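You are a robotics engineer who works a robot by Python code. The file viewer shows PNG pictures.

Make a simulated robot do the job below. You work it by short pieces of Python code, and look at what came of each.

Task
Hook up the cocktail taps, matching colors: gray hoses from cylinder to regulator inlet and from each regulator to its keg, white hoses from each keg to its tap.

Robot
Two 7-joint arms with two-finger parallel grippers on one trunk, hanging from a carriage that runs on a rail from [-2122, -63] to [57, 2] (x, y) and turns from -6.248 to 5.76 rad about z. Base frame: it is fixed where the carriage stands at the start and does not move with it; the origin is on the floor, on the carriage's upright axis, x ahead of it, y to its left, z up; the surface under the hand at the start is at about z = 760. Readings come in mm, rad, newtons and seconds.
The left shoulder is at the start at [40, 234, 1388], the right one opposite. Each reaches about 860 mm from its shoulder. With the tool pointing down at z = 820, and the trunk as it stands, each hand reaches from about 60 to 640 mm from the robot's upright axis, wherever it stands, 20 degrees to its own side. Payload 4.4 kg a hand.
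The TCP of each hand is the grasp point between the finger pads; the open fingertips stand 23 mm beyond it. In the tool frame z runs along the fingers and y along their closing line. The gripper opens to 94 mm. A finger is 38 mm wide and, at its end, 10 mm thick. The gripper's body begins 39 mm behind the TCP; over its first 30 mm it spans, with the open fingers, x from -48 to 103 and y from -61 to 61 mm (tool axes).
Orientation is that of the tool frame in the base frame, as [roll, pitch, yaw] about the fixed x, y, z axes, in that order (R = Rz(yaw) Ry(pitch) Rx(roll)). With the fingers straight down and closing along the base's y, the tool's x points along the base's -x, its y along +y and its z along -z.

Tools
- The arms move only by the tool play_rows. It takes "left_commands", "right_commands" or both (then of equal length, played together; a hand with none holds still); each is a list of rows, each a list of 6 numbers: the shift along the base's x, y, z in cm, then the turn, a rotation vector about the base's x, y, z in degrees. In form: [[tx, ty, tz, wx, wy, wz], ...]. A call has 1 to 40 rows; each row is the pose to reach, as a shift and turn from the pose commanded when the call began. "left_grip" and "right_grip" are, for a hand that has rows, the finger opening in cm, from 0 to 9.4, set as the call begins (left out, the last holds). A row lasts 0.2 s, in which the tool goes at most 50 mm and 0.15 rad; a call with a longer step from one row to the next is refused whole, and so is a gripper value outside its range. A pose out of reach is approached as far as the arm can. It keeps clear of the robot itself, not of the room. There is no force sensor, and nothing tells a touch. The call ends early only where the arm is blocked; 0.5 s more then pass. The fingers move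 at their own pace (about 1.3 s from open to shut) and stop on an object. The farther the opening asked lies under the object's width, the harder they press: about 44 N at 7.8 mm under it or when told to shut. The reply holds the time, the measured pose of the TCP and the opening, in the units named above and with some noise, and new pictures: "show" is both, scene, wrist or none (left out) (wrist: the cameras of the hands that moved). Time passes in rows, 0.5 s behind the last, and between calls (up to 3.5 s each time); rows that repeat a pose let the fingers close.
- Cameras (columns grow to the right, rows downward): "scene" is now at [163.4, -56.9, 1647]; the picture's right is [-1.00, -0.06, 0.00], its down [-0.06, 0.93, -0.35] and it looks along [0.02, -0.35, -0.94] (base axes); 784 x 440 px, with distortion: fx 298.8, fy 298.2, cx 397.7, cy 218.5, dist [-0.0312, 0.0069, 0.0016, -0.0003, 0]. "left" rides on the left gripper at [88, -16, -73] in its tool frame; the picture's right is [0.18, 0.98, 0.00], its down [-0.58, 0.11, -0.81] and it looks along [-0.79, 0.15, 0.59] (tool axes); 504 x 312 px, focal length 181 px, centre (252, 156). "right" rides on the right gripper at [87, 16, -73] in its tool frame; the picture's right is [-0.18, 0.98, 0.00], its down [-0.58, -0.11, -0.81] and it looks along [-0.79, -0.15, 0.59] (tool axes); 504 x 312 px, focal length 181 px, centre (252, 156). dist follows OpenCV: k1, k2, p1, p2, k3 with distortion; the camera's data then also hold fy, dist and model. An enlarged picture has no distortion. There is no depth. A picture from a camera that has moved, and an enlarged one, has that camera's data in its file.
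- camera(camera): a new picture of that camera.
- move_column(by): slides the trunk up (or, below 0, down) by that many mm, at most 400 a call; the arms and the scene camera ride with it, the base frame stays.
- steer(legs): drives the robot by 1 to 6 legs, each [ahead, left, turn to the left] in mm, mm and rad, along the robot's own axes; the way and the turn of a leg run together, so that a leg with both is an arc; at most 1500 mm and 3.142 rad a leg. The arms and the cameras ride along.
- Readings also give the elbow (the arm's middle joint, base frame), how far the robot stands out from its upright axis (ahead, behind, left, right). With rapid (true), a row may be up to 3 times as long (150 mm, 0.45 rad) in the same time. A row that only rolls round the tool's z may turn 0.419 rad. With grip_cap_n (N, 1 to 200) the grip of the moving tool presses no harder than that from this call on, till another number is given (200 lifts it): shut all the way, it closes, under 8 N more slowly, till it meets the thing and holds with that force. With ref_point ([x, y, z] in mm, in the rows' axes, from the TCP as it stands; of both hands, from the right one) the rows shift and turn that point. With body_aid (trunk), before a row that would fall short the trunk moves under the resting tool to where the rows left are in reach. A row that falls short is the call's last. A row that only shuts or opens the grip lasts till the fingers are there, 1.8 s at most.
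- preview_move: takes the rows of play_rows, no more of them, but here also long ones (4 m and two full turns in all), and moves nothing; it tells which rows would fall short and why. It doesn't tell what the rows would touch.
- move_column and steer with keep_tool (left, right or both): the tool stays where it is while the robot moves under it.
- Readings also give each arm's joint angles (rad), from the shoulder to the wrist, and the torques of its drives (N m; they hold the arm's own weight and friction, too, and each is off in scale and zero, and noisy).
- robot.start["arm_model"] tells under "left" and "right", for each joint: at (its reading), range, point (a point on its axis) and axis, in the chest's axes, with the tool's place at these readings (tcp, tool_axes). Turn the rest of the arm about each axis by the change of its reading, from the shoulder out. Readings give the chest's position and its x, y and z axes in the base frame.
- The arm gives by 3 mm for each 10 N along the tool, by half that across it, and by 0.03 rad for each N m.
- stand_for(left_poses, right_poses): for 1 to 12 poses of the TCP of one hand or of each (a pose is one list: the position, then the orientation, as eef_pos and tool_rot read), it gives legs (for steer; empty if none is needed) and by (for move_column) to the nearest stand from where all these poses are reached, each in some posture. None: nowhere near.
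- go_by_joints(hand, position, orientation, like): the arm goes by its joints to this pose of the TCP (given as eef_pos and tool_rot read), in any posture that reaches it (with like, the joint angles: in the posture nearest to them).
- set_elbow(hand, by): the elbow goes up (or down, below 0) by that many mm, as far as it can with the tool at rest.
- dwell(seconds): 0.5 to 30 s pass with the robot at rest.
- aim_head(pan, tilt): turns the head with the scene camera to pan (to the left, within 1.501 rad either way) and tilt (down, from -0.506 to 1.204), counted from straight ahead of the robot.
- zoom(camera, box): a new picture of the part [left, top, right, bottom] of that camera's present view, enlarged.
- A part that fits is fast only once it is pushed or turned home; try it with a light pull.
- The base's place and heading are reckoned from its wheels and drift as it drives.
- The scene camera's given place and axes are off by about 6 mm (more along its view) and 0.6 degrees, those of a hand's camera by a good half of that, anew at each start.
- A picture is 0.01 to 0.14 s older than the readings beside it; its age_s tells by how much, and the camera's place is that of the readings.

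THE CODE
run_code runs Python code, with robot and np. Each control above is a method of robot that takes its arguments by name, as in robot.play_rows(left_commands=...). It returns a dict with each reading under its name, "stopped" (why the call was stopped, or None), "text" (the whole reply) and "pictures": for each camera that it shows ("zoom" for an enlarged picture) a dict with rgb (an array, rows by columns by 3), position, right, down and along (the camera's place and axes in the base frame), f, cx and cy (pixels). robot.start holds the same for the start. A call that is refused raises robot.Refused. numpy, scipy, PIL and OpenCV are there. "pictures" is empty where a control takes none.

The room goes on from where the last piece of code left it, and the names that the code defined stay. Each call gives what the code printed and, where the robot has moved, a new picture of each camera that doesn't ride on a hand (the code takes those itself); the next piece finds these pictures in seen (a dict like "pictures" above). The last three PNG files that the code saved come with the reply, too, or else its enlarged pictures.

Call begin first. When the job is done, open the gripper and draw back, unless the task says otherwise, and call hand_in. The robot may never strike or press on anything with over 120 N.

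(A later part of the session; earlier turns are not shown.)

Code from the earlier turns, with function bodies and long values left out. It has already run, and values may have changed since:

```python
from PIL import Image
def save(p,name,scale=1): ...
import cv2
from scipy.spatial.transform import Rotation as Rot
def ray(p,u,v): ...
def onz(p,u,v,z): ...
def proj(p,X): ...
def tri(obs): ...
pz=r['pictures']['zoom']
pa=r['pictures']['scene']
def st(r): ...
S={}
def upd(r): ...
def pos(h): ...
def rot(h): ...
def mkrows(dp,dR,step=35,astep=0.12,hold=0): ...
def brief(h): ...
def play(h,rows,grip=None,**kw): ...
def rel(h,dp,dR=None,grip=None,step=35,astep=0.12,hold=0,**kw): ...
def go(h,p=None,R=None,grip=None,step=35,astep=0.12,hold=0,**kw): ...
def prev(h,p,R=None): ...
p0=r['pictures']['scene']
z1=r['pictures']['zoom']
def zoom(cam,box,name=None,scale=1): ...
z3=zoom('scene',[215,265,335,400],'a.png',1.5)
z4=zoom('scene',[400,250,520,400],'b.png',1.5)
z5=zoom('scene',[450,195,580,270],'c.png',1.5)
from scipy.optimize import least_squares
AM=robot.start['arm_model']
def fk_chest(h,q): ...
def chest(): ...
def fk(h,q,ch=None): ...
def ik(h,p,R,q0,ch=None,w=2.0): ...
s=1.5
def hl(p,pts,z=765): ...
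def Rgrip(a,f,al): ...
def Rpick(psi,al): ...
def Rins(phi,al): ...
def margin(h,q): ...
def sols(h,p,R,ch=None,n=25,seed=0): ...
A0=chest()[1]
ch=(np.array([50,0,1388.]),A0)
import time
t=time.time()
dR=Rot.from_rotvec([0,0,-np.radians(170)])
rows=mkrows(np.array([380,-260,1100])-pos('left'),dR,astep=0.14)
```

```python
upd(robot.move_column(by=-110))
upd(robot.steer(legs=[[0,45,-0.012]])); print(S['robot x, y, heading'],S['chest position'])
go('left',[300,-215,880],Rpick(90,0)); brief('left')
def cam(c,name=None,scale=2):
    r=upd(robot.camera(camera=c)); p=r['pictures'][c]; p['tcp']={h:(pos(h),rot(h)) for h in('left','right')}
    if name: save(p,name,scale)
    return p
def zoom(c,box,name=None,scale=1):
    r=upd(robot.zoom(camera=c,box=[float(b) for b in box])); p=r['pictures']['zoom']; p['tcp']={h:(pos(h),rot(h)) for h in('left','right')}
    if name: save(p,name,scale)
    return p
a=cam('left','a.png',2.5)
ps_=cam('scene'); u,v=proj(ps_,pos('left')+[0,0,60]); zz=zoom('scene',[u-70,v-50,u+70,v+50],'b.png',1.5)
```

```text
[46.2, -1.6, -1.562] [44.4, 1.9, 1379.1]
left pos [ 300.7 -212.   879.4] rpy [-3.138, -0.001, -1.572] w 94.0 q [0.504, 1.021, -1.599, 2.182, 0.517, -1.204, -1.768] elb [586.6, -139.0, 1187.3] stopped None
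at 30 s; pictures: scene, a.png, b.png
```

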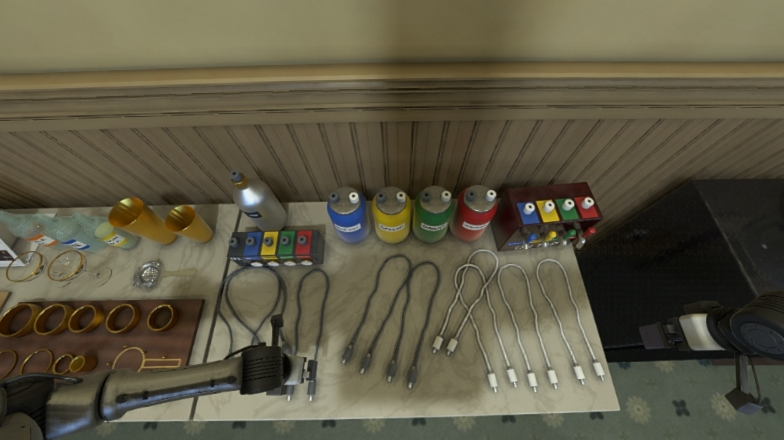

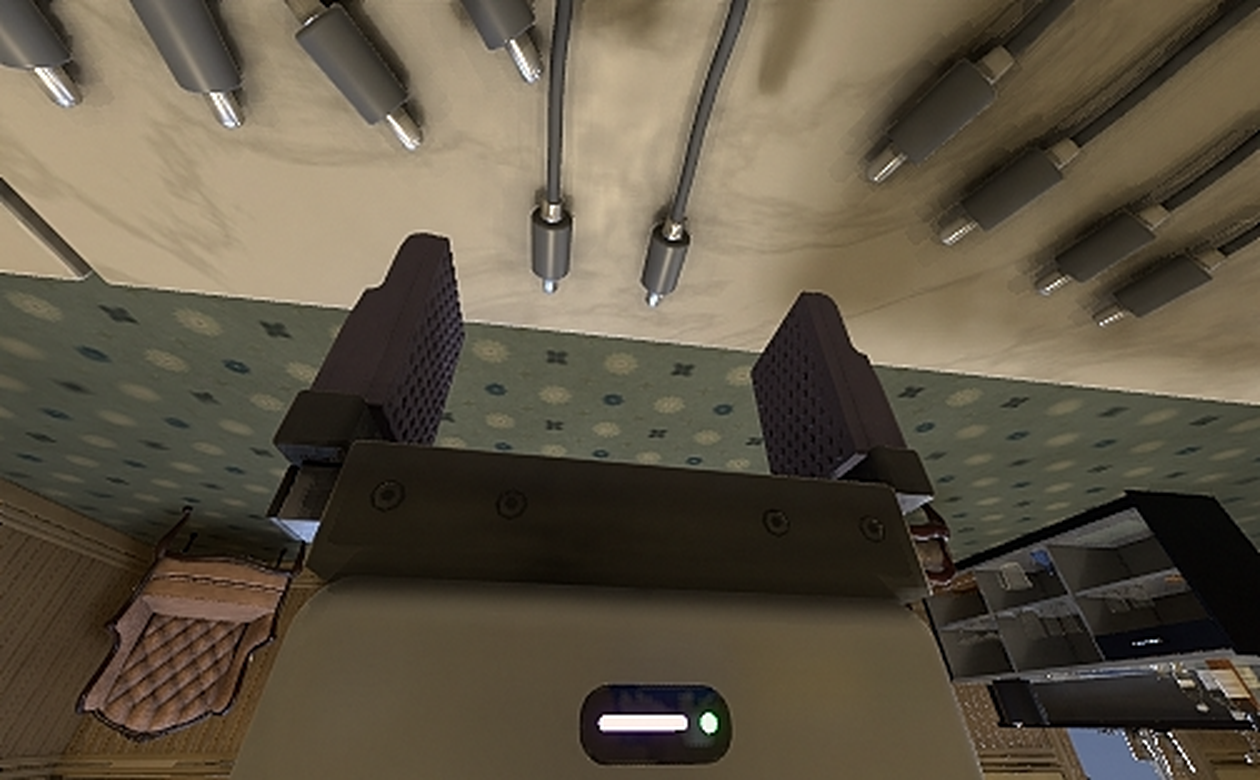

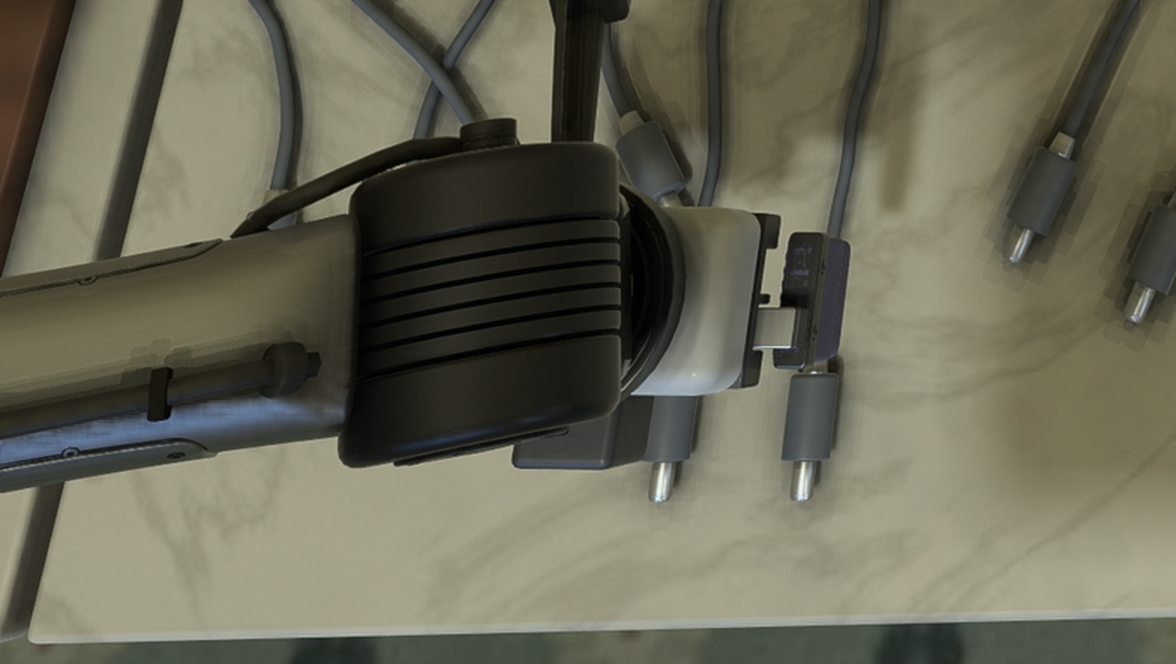

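```python
prev('left',[420,-400,960],Rins(-90,25))
go('left',[330,-260,960]); 
go('left',[420,-400,960],Rins(-90,25)); brief('left')
go('left',[420,-480,940]); brief('left')
a=cam('left','a.png',2.5)
ps_=cam('scene'); u,v=proj(ps_,pos('left')+[0,40,0]); zz=zoom('scene',[u-70,v-50,u+70,v+50],'b.png',1.5)
```

```text
every row is in reach
left pos [ 420.6 -402.6  959.1] rpy [-3.132, -1.132, -1.58] w 94.0 q [0.356, 1.21, -1.323, 1.983, -0.752, -0.855, -1.136] elb [623.8, -94.7, 1229.9] stopped None
left pos [ 419.2 -478.8  939. ] rpy [-3.13, -1.139, -1.581] w 94.0 q [0.49, 1.07, -1.323, 1.759, -0.667, -0.73, -1.182] elb [593.4, -135.2, 1200.7] stopped None
at 34 s; pictures: scene, a.png, b.png
```

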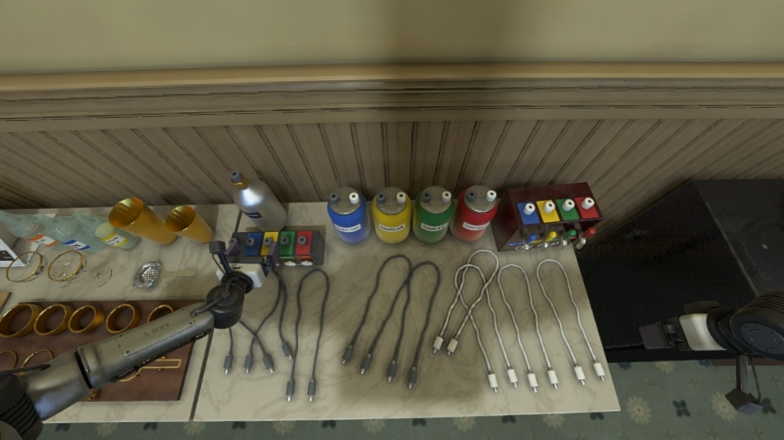

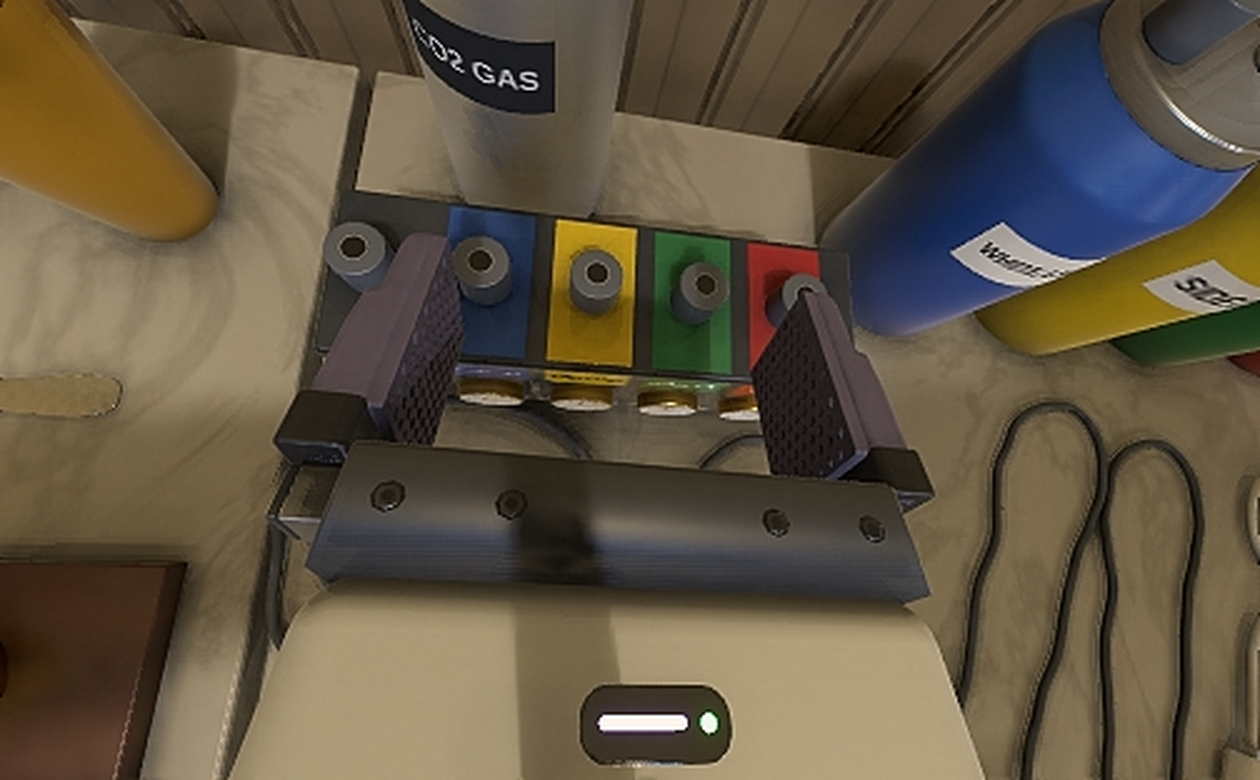

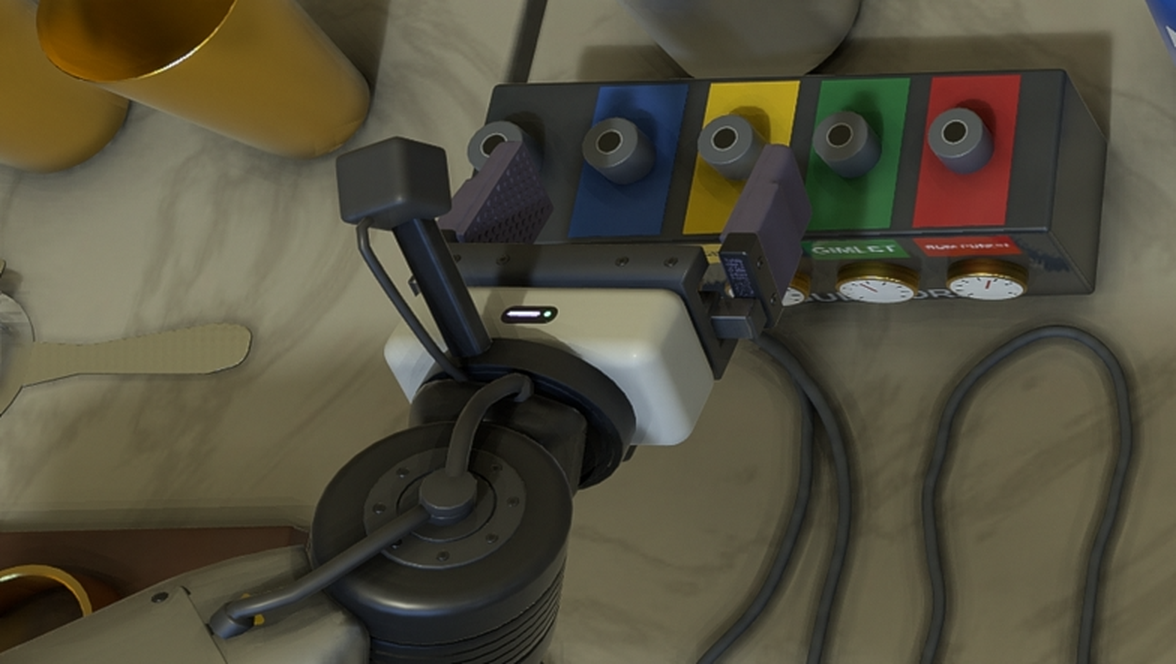

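```python
from scipy import ndimage as ndi
SZ={'left':(504,312),'right':(504,312),'scene':(784,440)}
CAL={c:np.zeros(6) for c in SZ}   # camera-frame correction: rotvec, translation
def corr(p,c,cal=None):
    cal=CAL[c] if cal is None else cal
    Rg=np.c_[p['right'],p['down'],p['along']]; Rg=Rot.from_matrix(Rg).as_matrix()
    Rt=Rg@Rot.from_rotvec(cal[:3]).as_matrix()
    q=dict(p); q['position']=np.array(p['position'])+Rg@cal[3:]; q['right'],q['down'],q['along']=Rt.T; q['raw']=p; q['cam']=c
    return q
def projN(p,X):
    X=np.array(X,float)-np.array(p['position'])
    x=X@np.array(p['right']);y=X@np.array(p['down']);z=X@np.array(p['along'])
    return np.stack([p['cx']+p['f']*x/z,p['cy']+p['f']*y/z],-1)
def campose(c):
    return corr(cam(c),c)
def zoomat(c,X,k=6,base=None,name=None,scale=1):
    base=base if base is not None else campose(c)
    u,v=proj(base,X); W,H=SZ[c]; w,h=W/k/2,H/k/2
    u=np.clip(u,w,W-w); v=np.clip(v,h,H-h)
    return corr(zoom(c,[u-w,v-h,u+w,v+h],name,scale),c)
def rect(p,C,half=20,res=0.1,ex=(-1,0,0),ey=(0,1,0)):
    g=np.arange(-half,half+1e-6,res); U,V=np.meshgrid(g,g)
    X=np.array(C,float)+U[...,None]*np.array(ex,float)+V[...,None]*np.array(ey,float)
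    uv=projN(p,X).astype(np.float32)-0.5
    return cv2.remap(p['rgb'],uv[...,0],uv[...,1],cv2.INTER_CUBIC),X
def findhole(p,C,half=20,rh=4.5,res=0.1):
    im,X=rect(p,C,half,res); g=np.log(cv2.GaussianBlur(im.astype(np.float32).mean(2),(0,0),1.5)+12)
    n=int((rh+2.5)/res); yy,xx=np.mgrid[-n:n+1,-n:n+1]*res; rr=np.hypot(xx,yy)
    t=((rr>rh+0.2)&(rr<rh+2.4)).astype(np.float32); t/=t.sum(); t2=(rr<rh-0.4).astype(np.float32); t-=t2/t2.sum()
    m=cv2.filter2D(g,-1,t); m[:n]=m[-n:]=-9; m[:,:n]=m[:,-n:]=-9
    j,i=np.unravel_index(m.argmax(),m.shape); c=np.array([i,j],float)
    for it in range(3):
        th=np.linspace(0,2*np.pi,72,endpoint=False); r=np.arange(rh-1.8,rh+1.8,0.05)/res
        pr_=ndi.map_coordinates(g,[c[1]+np.outer(np.sin(th),r),c[0]+np.outer(np.cos(th),r)],order=1)
        d=ndi.gaussian_filter1d(pr_,2,axis=1,order=1); k=d.argmax(1)
        P=c+r[k][:,None]*np.c_[np.cos(th),np.sin(th)]
        s=least_squares(lambda x:np.hypot(*(P-x[:2]).T)-x[2],[*c,rh/res],loss='cauchy',f_scale=1.0); c=s.x[:2]
    Xc=X[0,0]+c[0]*(X[0,1]-X[0,0])+c[1]*(X[1,0]-X[0,0])
    vis=im.copy(); cv2.circle(vis,(int(round(c[0])),int(round(c[1]))),int(s.x[2]),(255,0,0),1)
    return dict(X=Xc,uv=projN(p,Xc),r=s.x[2]*res,score=m.max(),fit=np.median(abs(s.fun))*res,vis=vis,p=p)
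def mosaic(ims,name,cols=4):
    h=max(i.shape[0] for i in ims); w=max(i.shape[1] for i in ims); rows=(len(ims)+cols-1)//cols
    M=np.zeros((rows*h,min(cols,len(ims))*w,3),np.uint8)
    for k,i in enumerate(ims): M[k//cols*h:k//cols*h+i.shape[0],k%cols*w:k%cols*w+i.shape[1]]=i
    Image.fromarray(M).save(name)
H={'IN':[527,-554,853],'Rb':[476,-555,853],'Ry':[425,-556,853],'Rg':[375,-557,853],'Rr':[324,-558,853]}
t=time.time(); base=campose('left'); ims=[]
for k in ['IN','Rb','Ry','Rg']:
    p=zoomat('left',H[k],4,base); f=findhole(p,H[k]); print(k,f['X'],f['r'],f['score'],f['fit'],p['rgb'].shape,p['f'],p['position']); ims.append(f['vis'])
mosaic(ims,'a.png'); save(p,'b.png'); print(time.time()-t)
```

```text
IN [ 531.57 -539.15  853.  ] 5.141590224934721 0.5012651 0.03875671449212739 (312, 504, 3) 725.7 [ 436.  -448.5 1049.6]
Rb [ 478.96 -541.22  853.  ] 5.161490578366172 0.62741065 0.03335191016046686 (312, 504, 3) 725.7 [ 436.  -448.5 1049.6]
Ry [ 426.4  -543.33  853.  ] 5.13791277079274 0.7472689 0.03783042941709951 (312, 504, 3) 725.7 [ 436.  -448.5 1049.6]
Rg [ 373.89 -545.42  853.  ] 5.152308453031231 0.57047653 0.046752209951601745 (312, 504, 3) 725.7 [ 436.  -448.5 1049.6]
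3.9642350673675537
at 34 s; pictures: a.png, b.png
```

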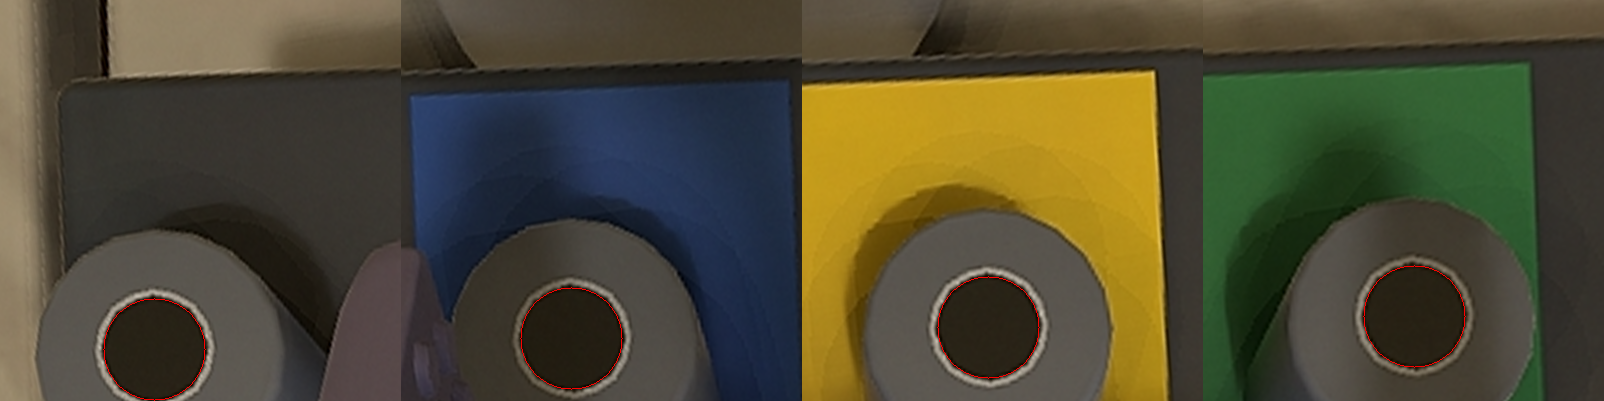

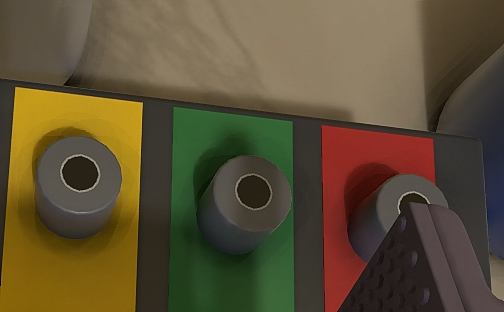

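```python
H={'IN':[527,-535,862],'Rb':[477,-537,862],'Ry':[427,-539,862],'Rg':[377,-541,862],'Rr':[327,-543,862]}
OBS={'left':[],'right':[]}
def visible(base,X,h):
    # crude test against the gripper's own shape: keep points above the body's edge in the picture
    u,v=proj(base,X); return 25<u<480 and 15<v<165
def collect(h,keys,tag,k=4,rh=4.9,half=14):
    base=campose(h); ims=[]
    for key in keys:
        if not visible(base,H[key],h): continue
        p=zoomat(h,H[key],k,base); f=findhole(p,H[key],half,rh)
        ok=f['score']>0.25 and f['fit']<0.09 and abs(f['r']-rh)<0.7
        if ok: OBS[h].append(dict(key=key,raw=p['raw'],uv=f['uv'],tag=tag,q=S[h+'_joint angles']))
        print(tag,key,f['X'],round(f['r'],2),round(float(f['score']),2),round(f['fit'],3),ok)
        ims.append(cv2.resize(f['vis'],(140,140)))
    return ims
def roll(R,deg): return R*Rot.from_rotvec([0,0,np.radians(deg)])
poses=[([420,-480,940],Rins(-90,25)),([420,-500,910],Rins(-90,10)),([470,-490,915],Rins(-90,12)),([370,-490,915],Rins(-90,12)),
       ([400,-490,925],Rins(-65,15)),([450,-490,925],Rins(-115,15)),([420,-480,935],roll(Rins(-90,20),25)),([420,-480,935],roll(Rins(-90,20),-25)),
       ([420,-520,930],Rins(-90,50)),([420,-440,985],Rins(-90,20)),([420,-440,925],Rins(-90,5))]
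ims=[]
for i,(p_,R_) in enumerate(poses):
    go('left',p_,R_,hold=2); 
    if S['stopped']: break
    ims+=collect('left',['IN','Rb','Ry','Rg','Rr'],i)
mosaic(ims,'a.png',11); brief('left')
```

```text
0 IN [ 525.86 -536.47  862.  ] 4.9 0.89 0.046 True
0 Rb [ 475.82 -538.47  862.  ] 4.92 0.74 0.031 True
0 Ry [ 425.79 -540.47  862.  ] 4.89 0.86 0.039 True
0 Rg [ 375.81 -542.46  862.  ] 4.91 0.62 0.039 True
0 Rr [ 329.44 -537.39  862.  ] 4.44 0.3 0.545 False
1 IN [ 525.69 -539.69  862.  ] 4.88 1.14 0.032 True
1 Rb [ 475.6  -541.67  862.  ] 4.92 0.85 0.067 True
1 Ry [ 425.44 -543.66  862.  ] 4.86 1.34 0.037 True
1 Rg [ 375.33 -545.66  862.  ] 4.89 1.13 0.037 True
1 Rr [ 335.98 -538.44  862.  ] 4.06 0.16 0.465 False
2 IN [ 524.5  -537.81  862.  ] 4.85 0.91 0.051 True
2 Rb [ 474.64 -539.87  862.  ] 4.83 1.35 0.031 True
2 Ry [ 424.76 -541.93  862.  ] 4.85 1.2 0.047 True
2 Rg [ 383.44 -539.61  862.  ] 5.12 0.21 0.669 False
2 Rr [ 325.14 -546.04  862.  ] 4.81 1.35 0.049 True
3 IN [ 525.54 -538.42  862.  ] 4.86 1.17 0.038 True
3 Rb [ 475.58 -540.41  862.  ] 4.84 1.42 0.041 True
3 Ry [ 425.66 -542.43  862.  ] 4.85 1.14 0.047 True
3 Rg [ 375.74 -544.43  862.  ] 4.84 1.34 0.039 True
3 Rr [ 325.84 -546.43  862.  ] 4.86 1.14 0.037 True
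4 IN [ 525.27 -537.85  862.  ] 4.86 1.15 0.042 True
4 Rb [ 475.26 -539.74  862.  ] 4.85 1.14 0.049 True
4 Ry [ 425.29 -541.64  862.  ] 4.86 1.06 0.036 True
4 Rg [ 375.38 -543.53  862.  ] 4.84 1.12 0.039 True
5 IN [ 533.58 -530.2   862.  ] 4.85 0.13 0.874 False
5 Rb [ 474.93 -540.41  862.  ] 4.91 0.87 0.04 True
5 Ry [ 424.79 -542.45  862.  ] 4.9 0.89 0.046 True
5 Rg [ 374.68 -544.49  862.  ] 4.89 0.89 0.037 True
5 Rr [ 324.56 -546.53  862.  ] 4.88 0.88 0.033 True
6 IN [ 521.04 -527.23  862.  ] 4.24 0.14 0.285 False
6 Rb [ 478.95 -541.68  862.  ] 4.94 0.81 0.04 True
6 Ry [ 428.51 -543.68  862.  ] 4.92 0.91 0.028 True
6 Rg [ 378.08 -545.69  862.  ] 4.92 1.04 0.032 True
6 Rr [ 327.63 -547.69  862.  ] 4.92 1.05 0.026 True
7 IN [ 523.1  -538.42  862.  ] 4.89 1.18 0.035 True
7 Rb [ 472.94 -540.35  862.  ] 4.87 1.19 0.025 True
7 Ry [ 422.83 -542.27  862.  ] 4.85 1.22 0.005 True
7 Rg [ 372.76 -544.2   862.  ] 4.87 0.93 0.031 True
7 Rr [ 322.74 -546.13  862.  ] 4.79 1.27 0.044 True
8 IN [ 525.29 -533.53  862.  ] 4.95 0.67 0.046 True
8 Rb [ 475.16 -535.57  862.  ] 4.97 0.35 0.032 True
8 Ry [ 425.02 -537.59  862.  ] 4.98 0.27 0.028 True
8 Rg [ 374.89 -539.62  862.  ] 4.97 0.36 0.03 True
8 Rr [ 324.75 -541.67  862.  ] 4.9 0.65 0.06 True
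9 IN [ 525.29 -537.66  862.  ] 4.84 0.16 0.375 False
9 Rb [ 475.18 -539.7   862.  ] 4.86 1.01 0.039 True
9 Ry [ 425.16 -541.67  862.  ] 4.81 1.19 0.035 True
9 Rg [ 375.18 -543.65  862.  ] 4.83 1.09 0.027 True
9 Rr [ 325.18 -545.62  862.  ] 4.8 1.17 0.048 True
10 IN [ 525.49 -540.75  862.  ] 4.86 1.17 0.041 True
10 Rb [ 475.23 -542.7   862.  ] 4.85 1.06 0.048 True
10 Ry [ 425.04 -544.63  862.  ] 4.84 1.2 0.041 True
10 Rg [ 374.89 -546.55  862.  ] 4.83 1.14 0.03 True
10 Rr [ 324.79 -548.49  862.  ] 4.79 1.21 0.038 True
left pos [ 422.6 -438.4  925.8] rpy [3.083, -1.485, -1.512] w 94.0 q [0.319, 1.014, -1.309, 1.649, -1.278, -0.988, -0.745] elb [583.9, -111.1, 1172.3] stopped None
at 50 s; pictures: scene, a.png
```

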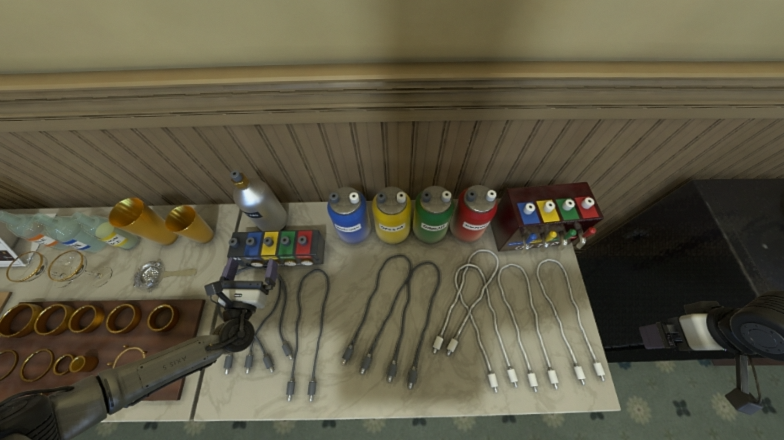

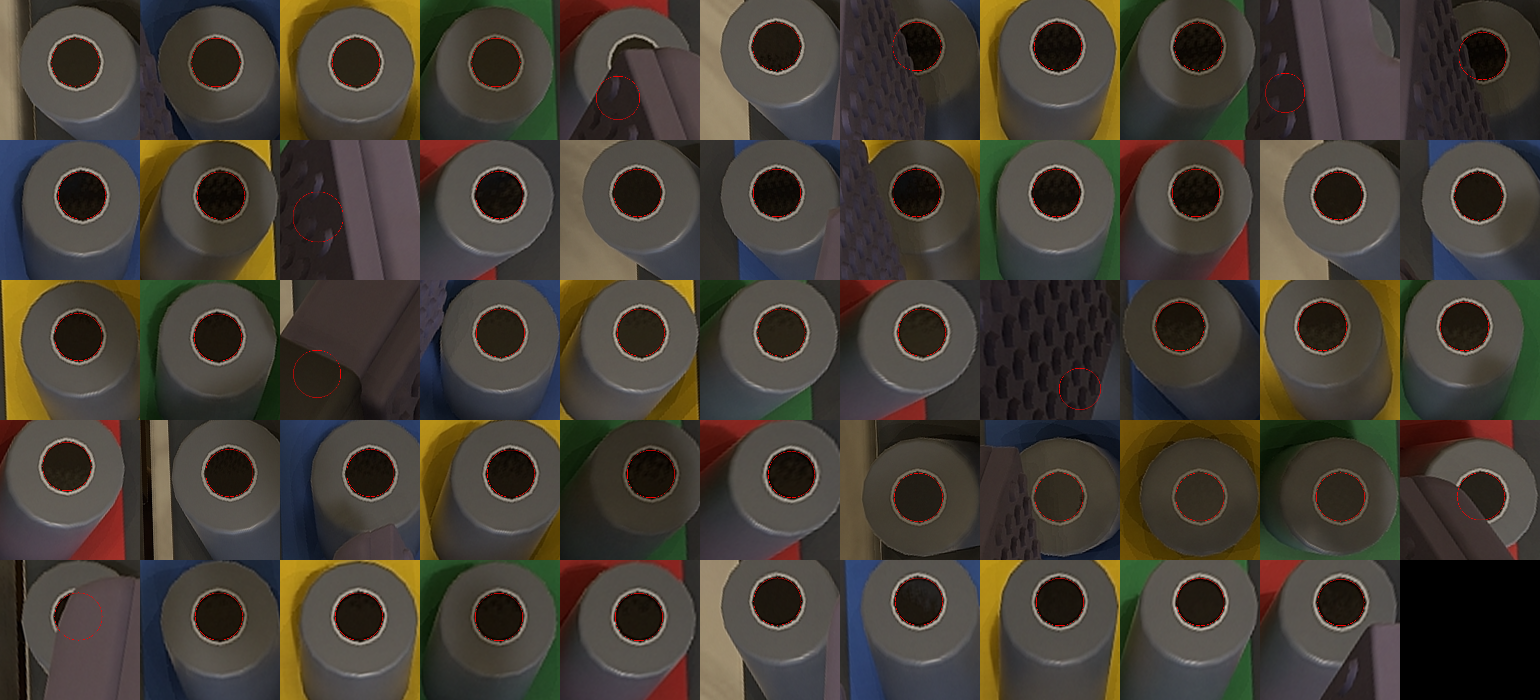

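```python
def bundle(h,obs,keys,H0,prior=True):
    x0=np.r_[np.zeros(6),np.array([H0[k] for k in keys],float).ravel()]
    def res(x):
        out=[]
        for o in obs:
            X=x[6+3*keys.index(o['key']):][:3]; p=corr(o['raw'],h,x[:6]); d=np.linalg.norm(X-p['position'])
            out.append((projN(p,X)-o['uv'])*d/p['f'])
        return np.r_[np.array(out).ravel(),(x[:3]/0.01*0.2 if prior else []),(x[3:6]/5*0.2 if prior else [])]
    s=least_squares(res,x0,loss='soft_l1',f_scale=0.5)
    return s,{k:s.x[6+3*i:9+3*i] for i,k in enumerate(keys)}
keys=['IN','Rb','Ry','Rg','Rr']
sb,Hn=bundle('left',OBS['left'],keys,H)
print(np.degrees(sb.x[:3]),sb.x[3:6]); print(Hn)
rr=sb.fun[:-6].reshape(-1,2)
for tg in range(11): print(tg,rr[[o['tag']==tg for o in OBS['left']]].mean(0),rr[[o['tag']==tg for o in OBS['left']]].std(0))
print(np.sqrt(np.diag(np.linalg.inv(sb.jac.T@sb.jac)))[:9]*0.3)
# the given mount in the tool frame
for o in OBS['left'][::6]:
    p=o['raw']; tp,tR=p['tcp']['left']; print(tR.inv().apply(p['position']-tp),tR.inv().apply(p['along'])*100)
```

```text
[-0.08 -0.13 -0.12] [ 2.72 -2.17 -5.63]
{'IN': array([ 523.49, -537.02,  869.56]), 'Rb': array([ 473.9 , -539.11,  869.63]), 'Ry': array([ 424.3 , -541.13,  869.68]), 'Rg': array([ 374.79, -543.23,  869.7 ]), 'Rr': array([ 325.2 , -545.33,  869.51])}
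0 [ 0.7  -0.41] [0.19 0.05]
1 [0.03 0.74] [0.03 0.1 ]
2 [-0.18 -0.64] [0.24 0.09]
3 [-0.13 -0.27] [0.08 0.05]
4 [-0.35 -0.23] [0.1  0.08]
5 [ 0.   -0.07] [0.09 0.06]
6 [0.31 1.07] [0.11 0.1 ]
7 [0.42 0.7 ] [0.14 0.35]
8 [-0.26 -0.15] [0.2  0.03]
9 [-0.1  -0.25] [0.12 0.05]
10 [-0.13  0.31] [0.07 0.13]
[0.   0.   0.   0.43 0.48 0.38 0.37 0.36 0.41]
[ 86.33 -17.27 -72.71] [-79.28  14.73  59.15]
[ 87.5  -16.8  -72.58] [-79.25  14.95  59.13]
[ 87.49 -16.55 -72.1 ] [-79.31  14.73  59.1 ]
[ 86.51 -16.7  -72.22] [-79.44  14.9   58.87]
[ 88.09 -15.75 -72.57] [-79.14  14.76  59.31]
[ 87.86 -17.24 -72.42] [-79.3   14.92  59.08]
[ 85.61 -16.97 -72.31] [-79.22  14.91  59.16]
[ 87.4  -16.69 -74.09] [-79.2   14.76  59.25]
at 50 s; pictures: none, as the robot has not moved
```

```python
CAL['left']=sb.x[:6].copy(); H.update(Hn)
V=[]
go('left',[430,-380,930],Rins(-90,30),hold=2)
b=campose('left'); v1=zoomat('left',[460,-440,765],2,b,'a.png',2.5)
go('left',[400,-200,860],Rins(-90,30),hold=2); brief('left')
b=campose('left'); save(b,'b.png',2.5)
v2=zoomat('left',[430,-240,765],2,b,'c.png',2.5)
```

```text
left pos [ 402.4 -197.5  859.4] rpy [3.14, -1.047, -1.565] w 94.0 q [-0.007, 1.138, -1.494, 1.913, -1.157, -1.136, -0.876] elb [606.4, -34.2, 1194.6] stopped None
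at 53 s; pictures: scene, a.png, b.png, c.png
```

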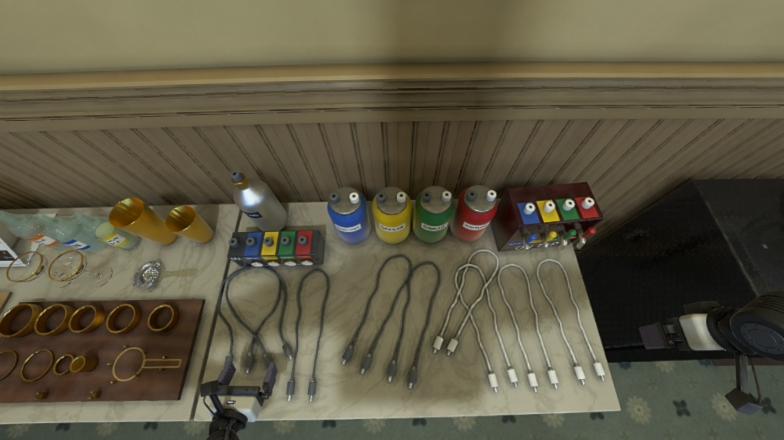

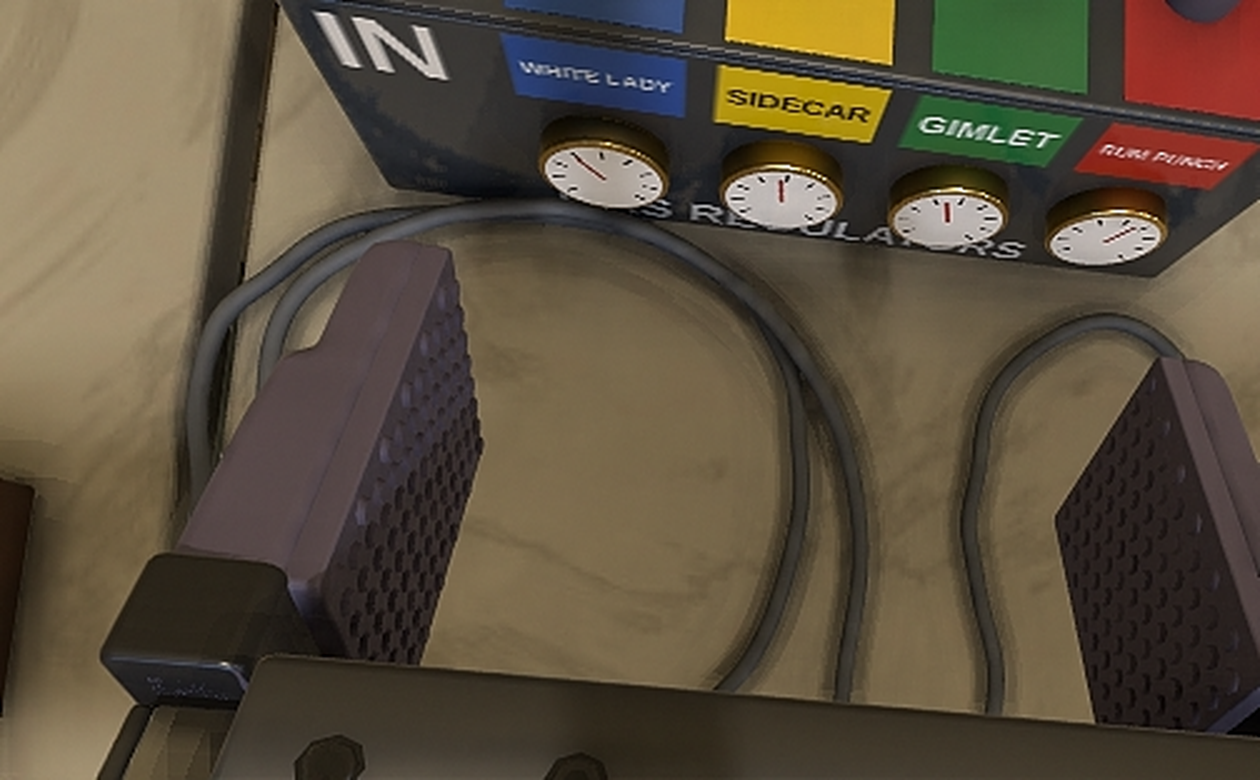

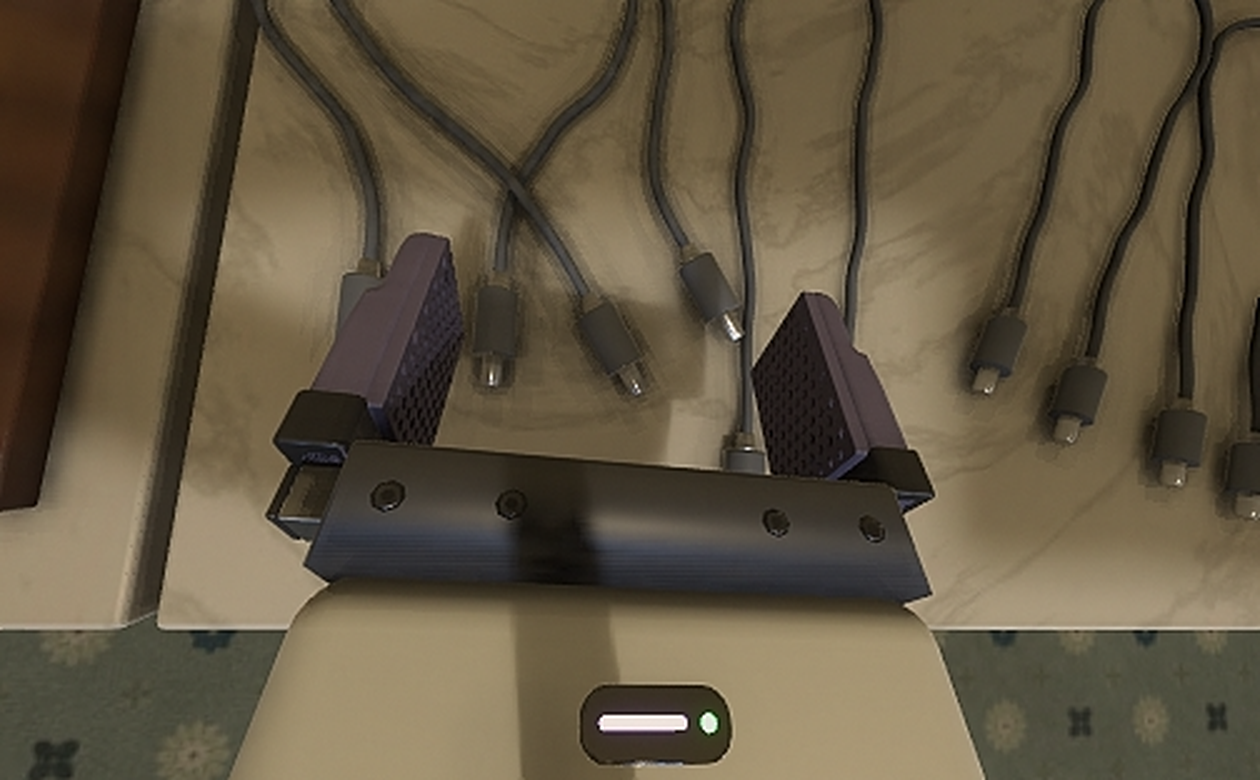

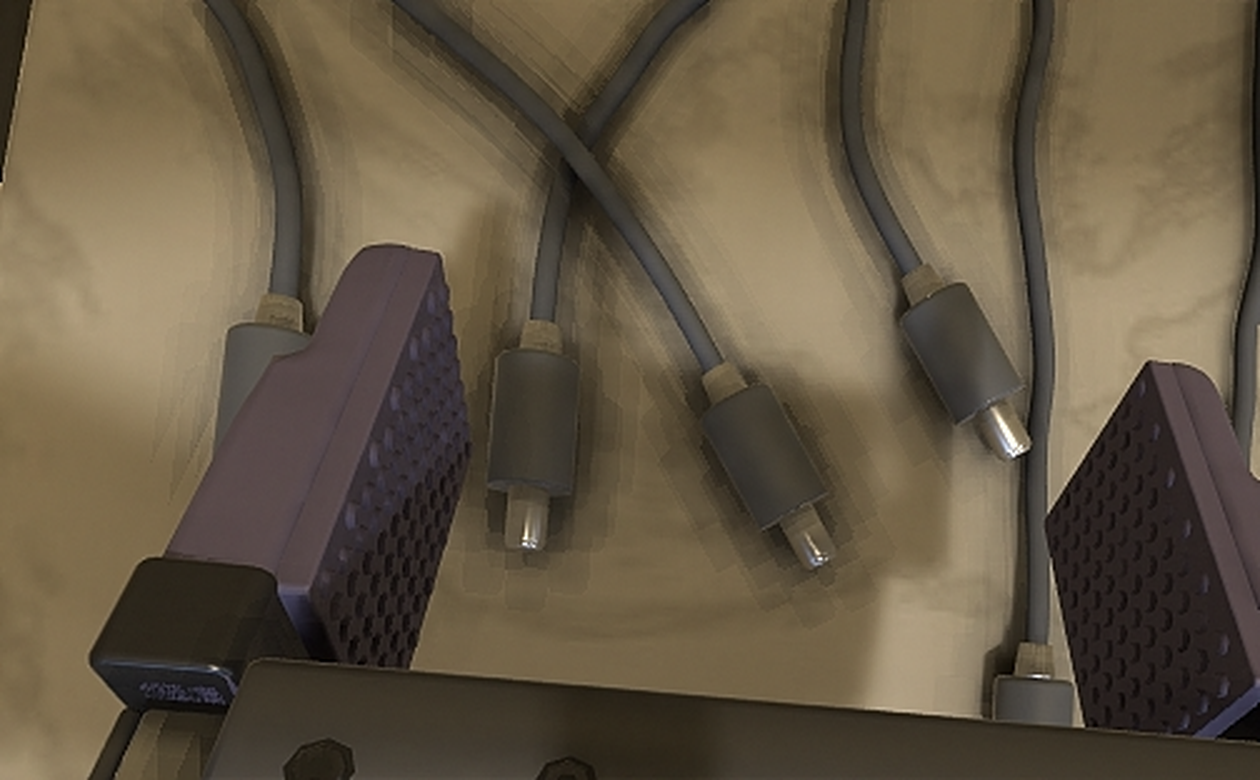

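```python
P1=np.array([324,-177,770.])
views=[]
for p_,R_ in [([310,-150,840],Rins(-90,35)),([310,-175,840],Rins(-90,65)),([312,-200,835],Rpick(90,10))]:
    go('left',p_,R_,hold=2); b=campose('left'); views.append(zoomat('left',P1,4,b))
brief('left')
mosaic([cv2.resize(v['rgb'],None,fx=1.5,fy=1.5,interpolation=cv2.INTER_CUBIC) for v in views],'a.png',2)
mosaic([rect(v,P1,40,0.15)[0] for v in views],'b.png',3)
```

```text
left pos [ 312.4 -199.4  834.9] rpy [3.141, 0.179, -1.564] w 94.0 q [0.433, 0.979, -1.532, 2.005, 0.714, -1.154, -1.936] elb [576.6, -133.8, 1168.5] stopped None
at 58 s; pictures: scene, a.png, b.png
```

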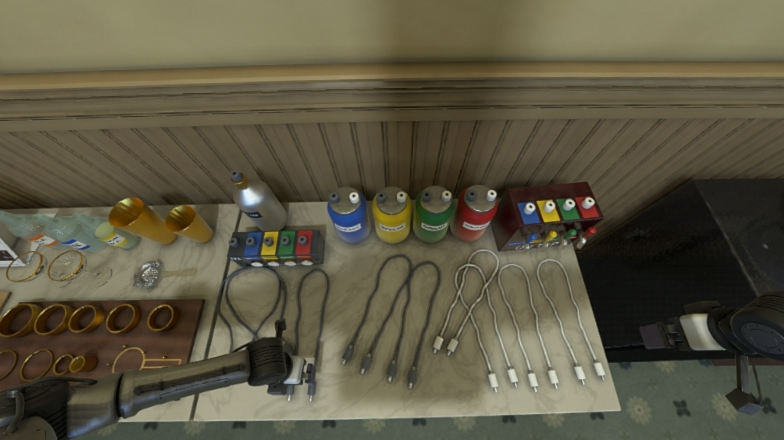

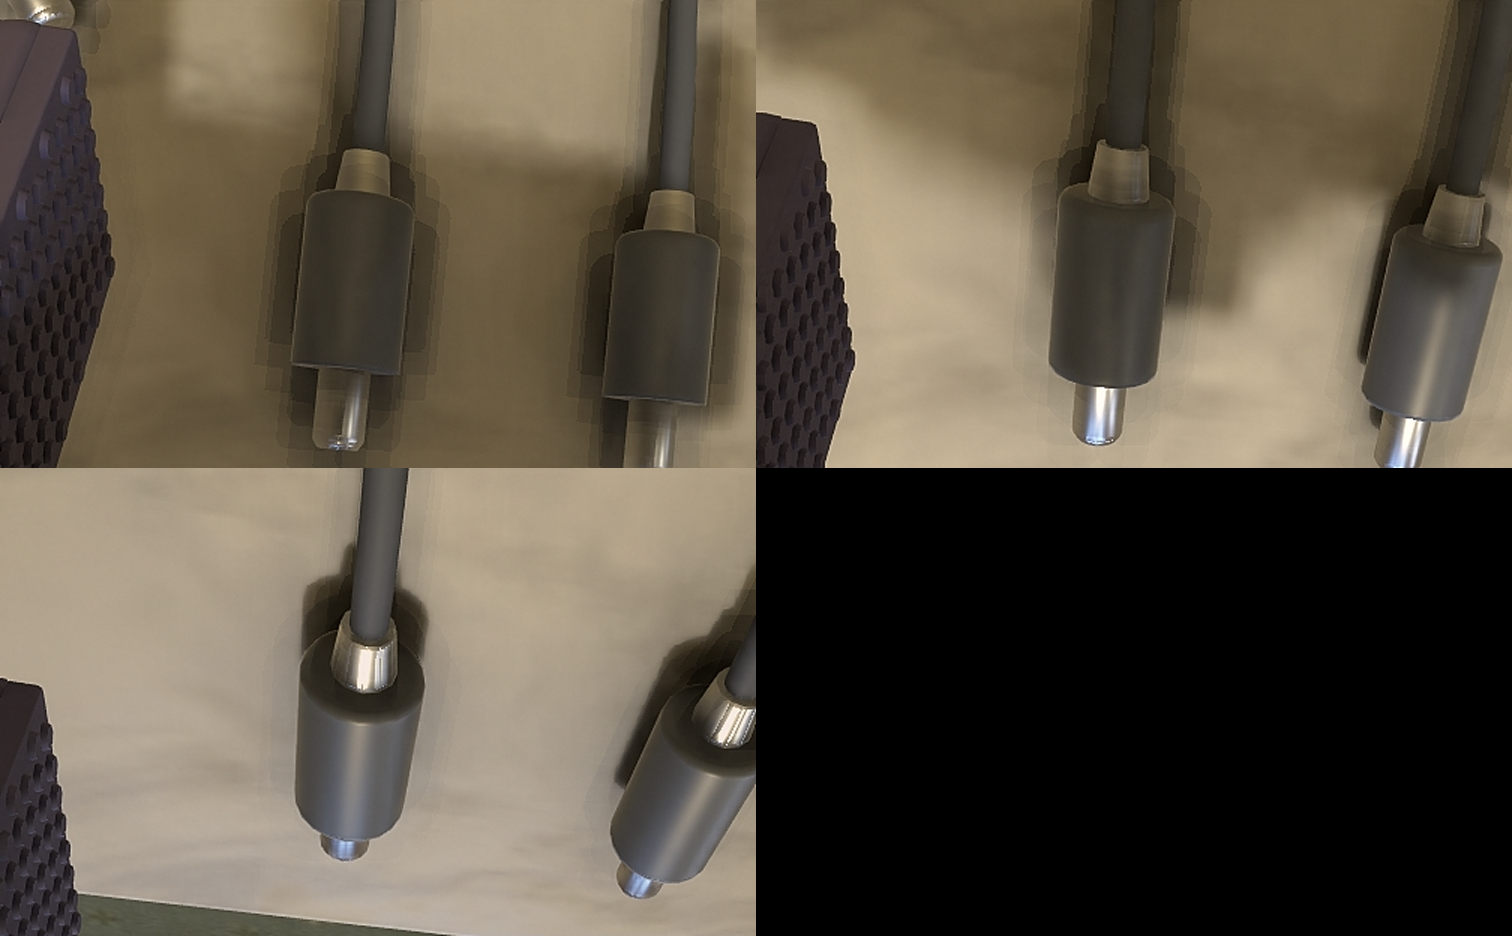

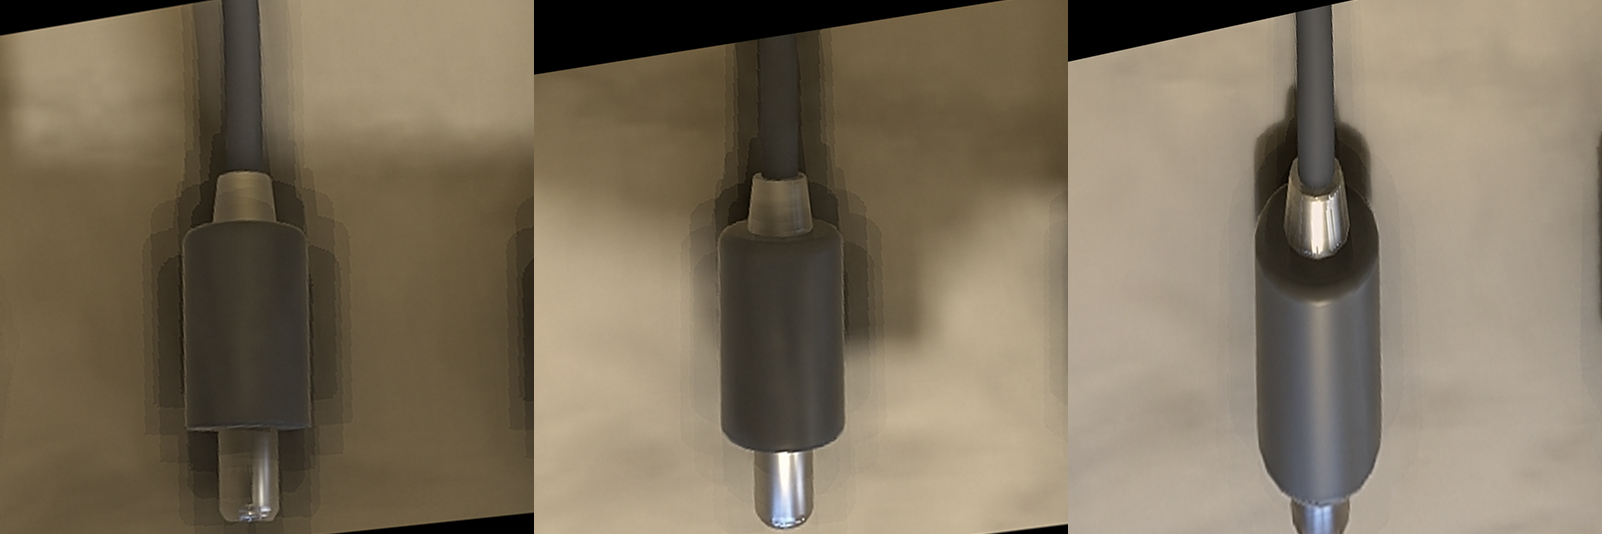

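```python
# nominal mount of the left camera in the tool frame, averaged over the readings
def mount(raws,h):
    ps=[];Rs=[]
    for p in raws:
        tp,tR=p['tcp'][h]; ps.append(tR.inv().apply(np.array(p['position'])-tp)); Rs.append(tR.inv()*Rot.from_matrix(np.c_[p['right'],p['down'],p['along']]))
    return np.mean(ps,0),Rot.concatenate(Rs).mean()
MNT={'left':mount([o['raw'] for o in OBS['left']],'left')}
print(MNT['left'][0],MNT['left'][1].as_matrix().T)
def intool(p):
    h=p['cam']; raw=dict(p['raw']); raw['position']=MNT[h][0]; raw['right'],raw['down'],raw['along']=MNT[h][1].as_matrix().T
    return corr(raw,h)
def toolpose(p):
    # tool pose from the (less noisy) camera place
    h=p['cam']; raw=p['raw']; Rc=Rot.from_matrix(np.c_[raw['right'],raw['down'],raw['along']]); R=Rc*MNT[h][1].inv()
    return np.array(raw['position'])-R.apply(MNT[h][0]),R
zl=corr(zoom('left',[130,80,230,190]),'left'); zr=corr(zoom('left',[270,100,370,210]),'left')
ims=[]
for z_,y in((zl,-47),(zr,47)):
    im,X=rect(intool(z_),[0,y,0],35,0.1,ex=(0,0,1),ey=(-1,0,0)); im=np.clip(im.astype(float)*2.2,0,255).astype(np.uint8)
    cv2.rectangle(im,(350-300,350-190),(350+230,350+190),(255,255,0),1); ims.append(im)
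mosaic(ims,'a.png')
```

```text
[ 87.11 -16.54 -72.52] [[ 0.18  0.98 -0.  ]
 [-0.58  0.11 -0.81]
 [-0.79  0.15  0.59]]
at 58 s; pictures: a.png
```

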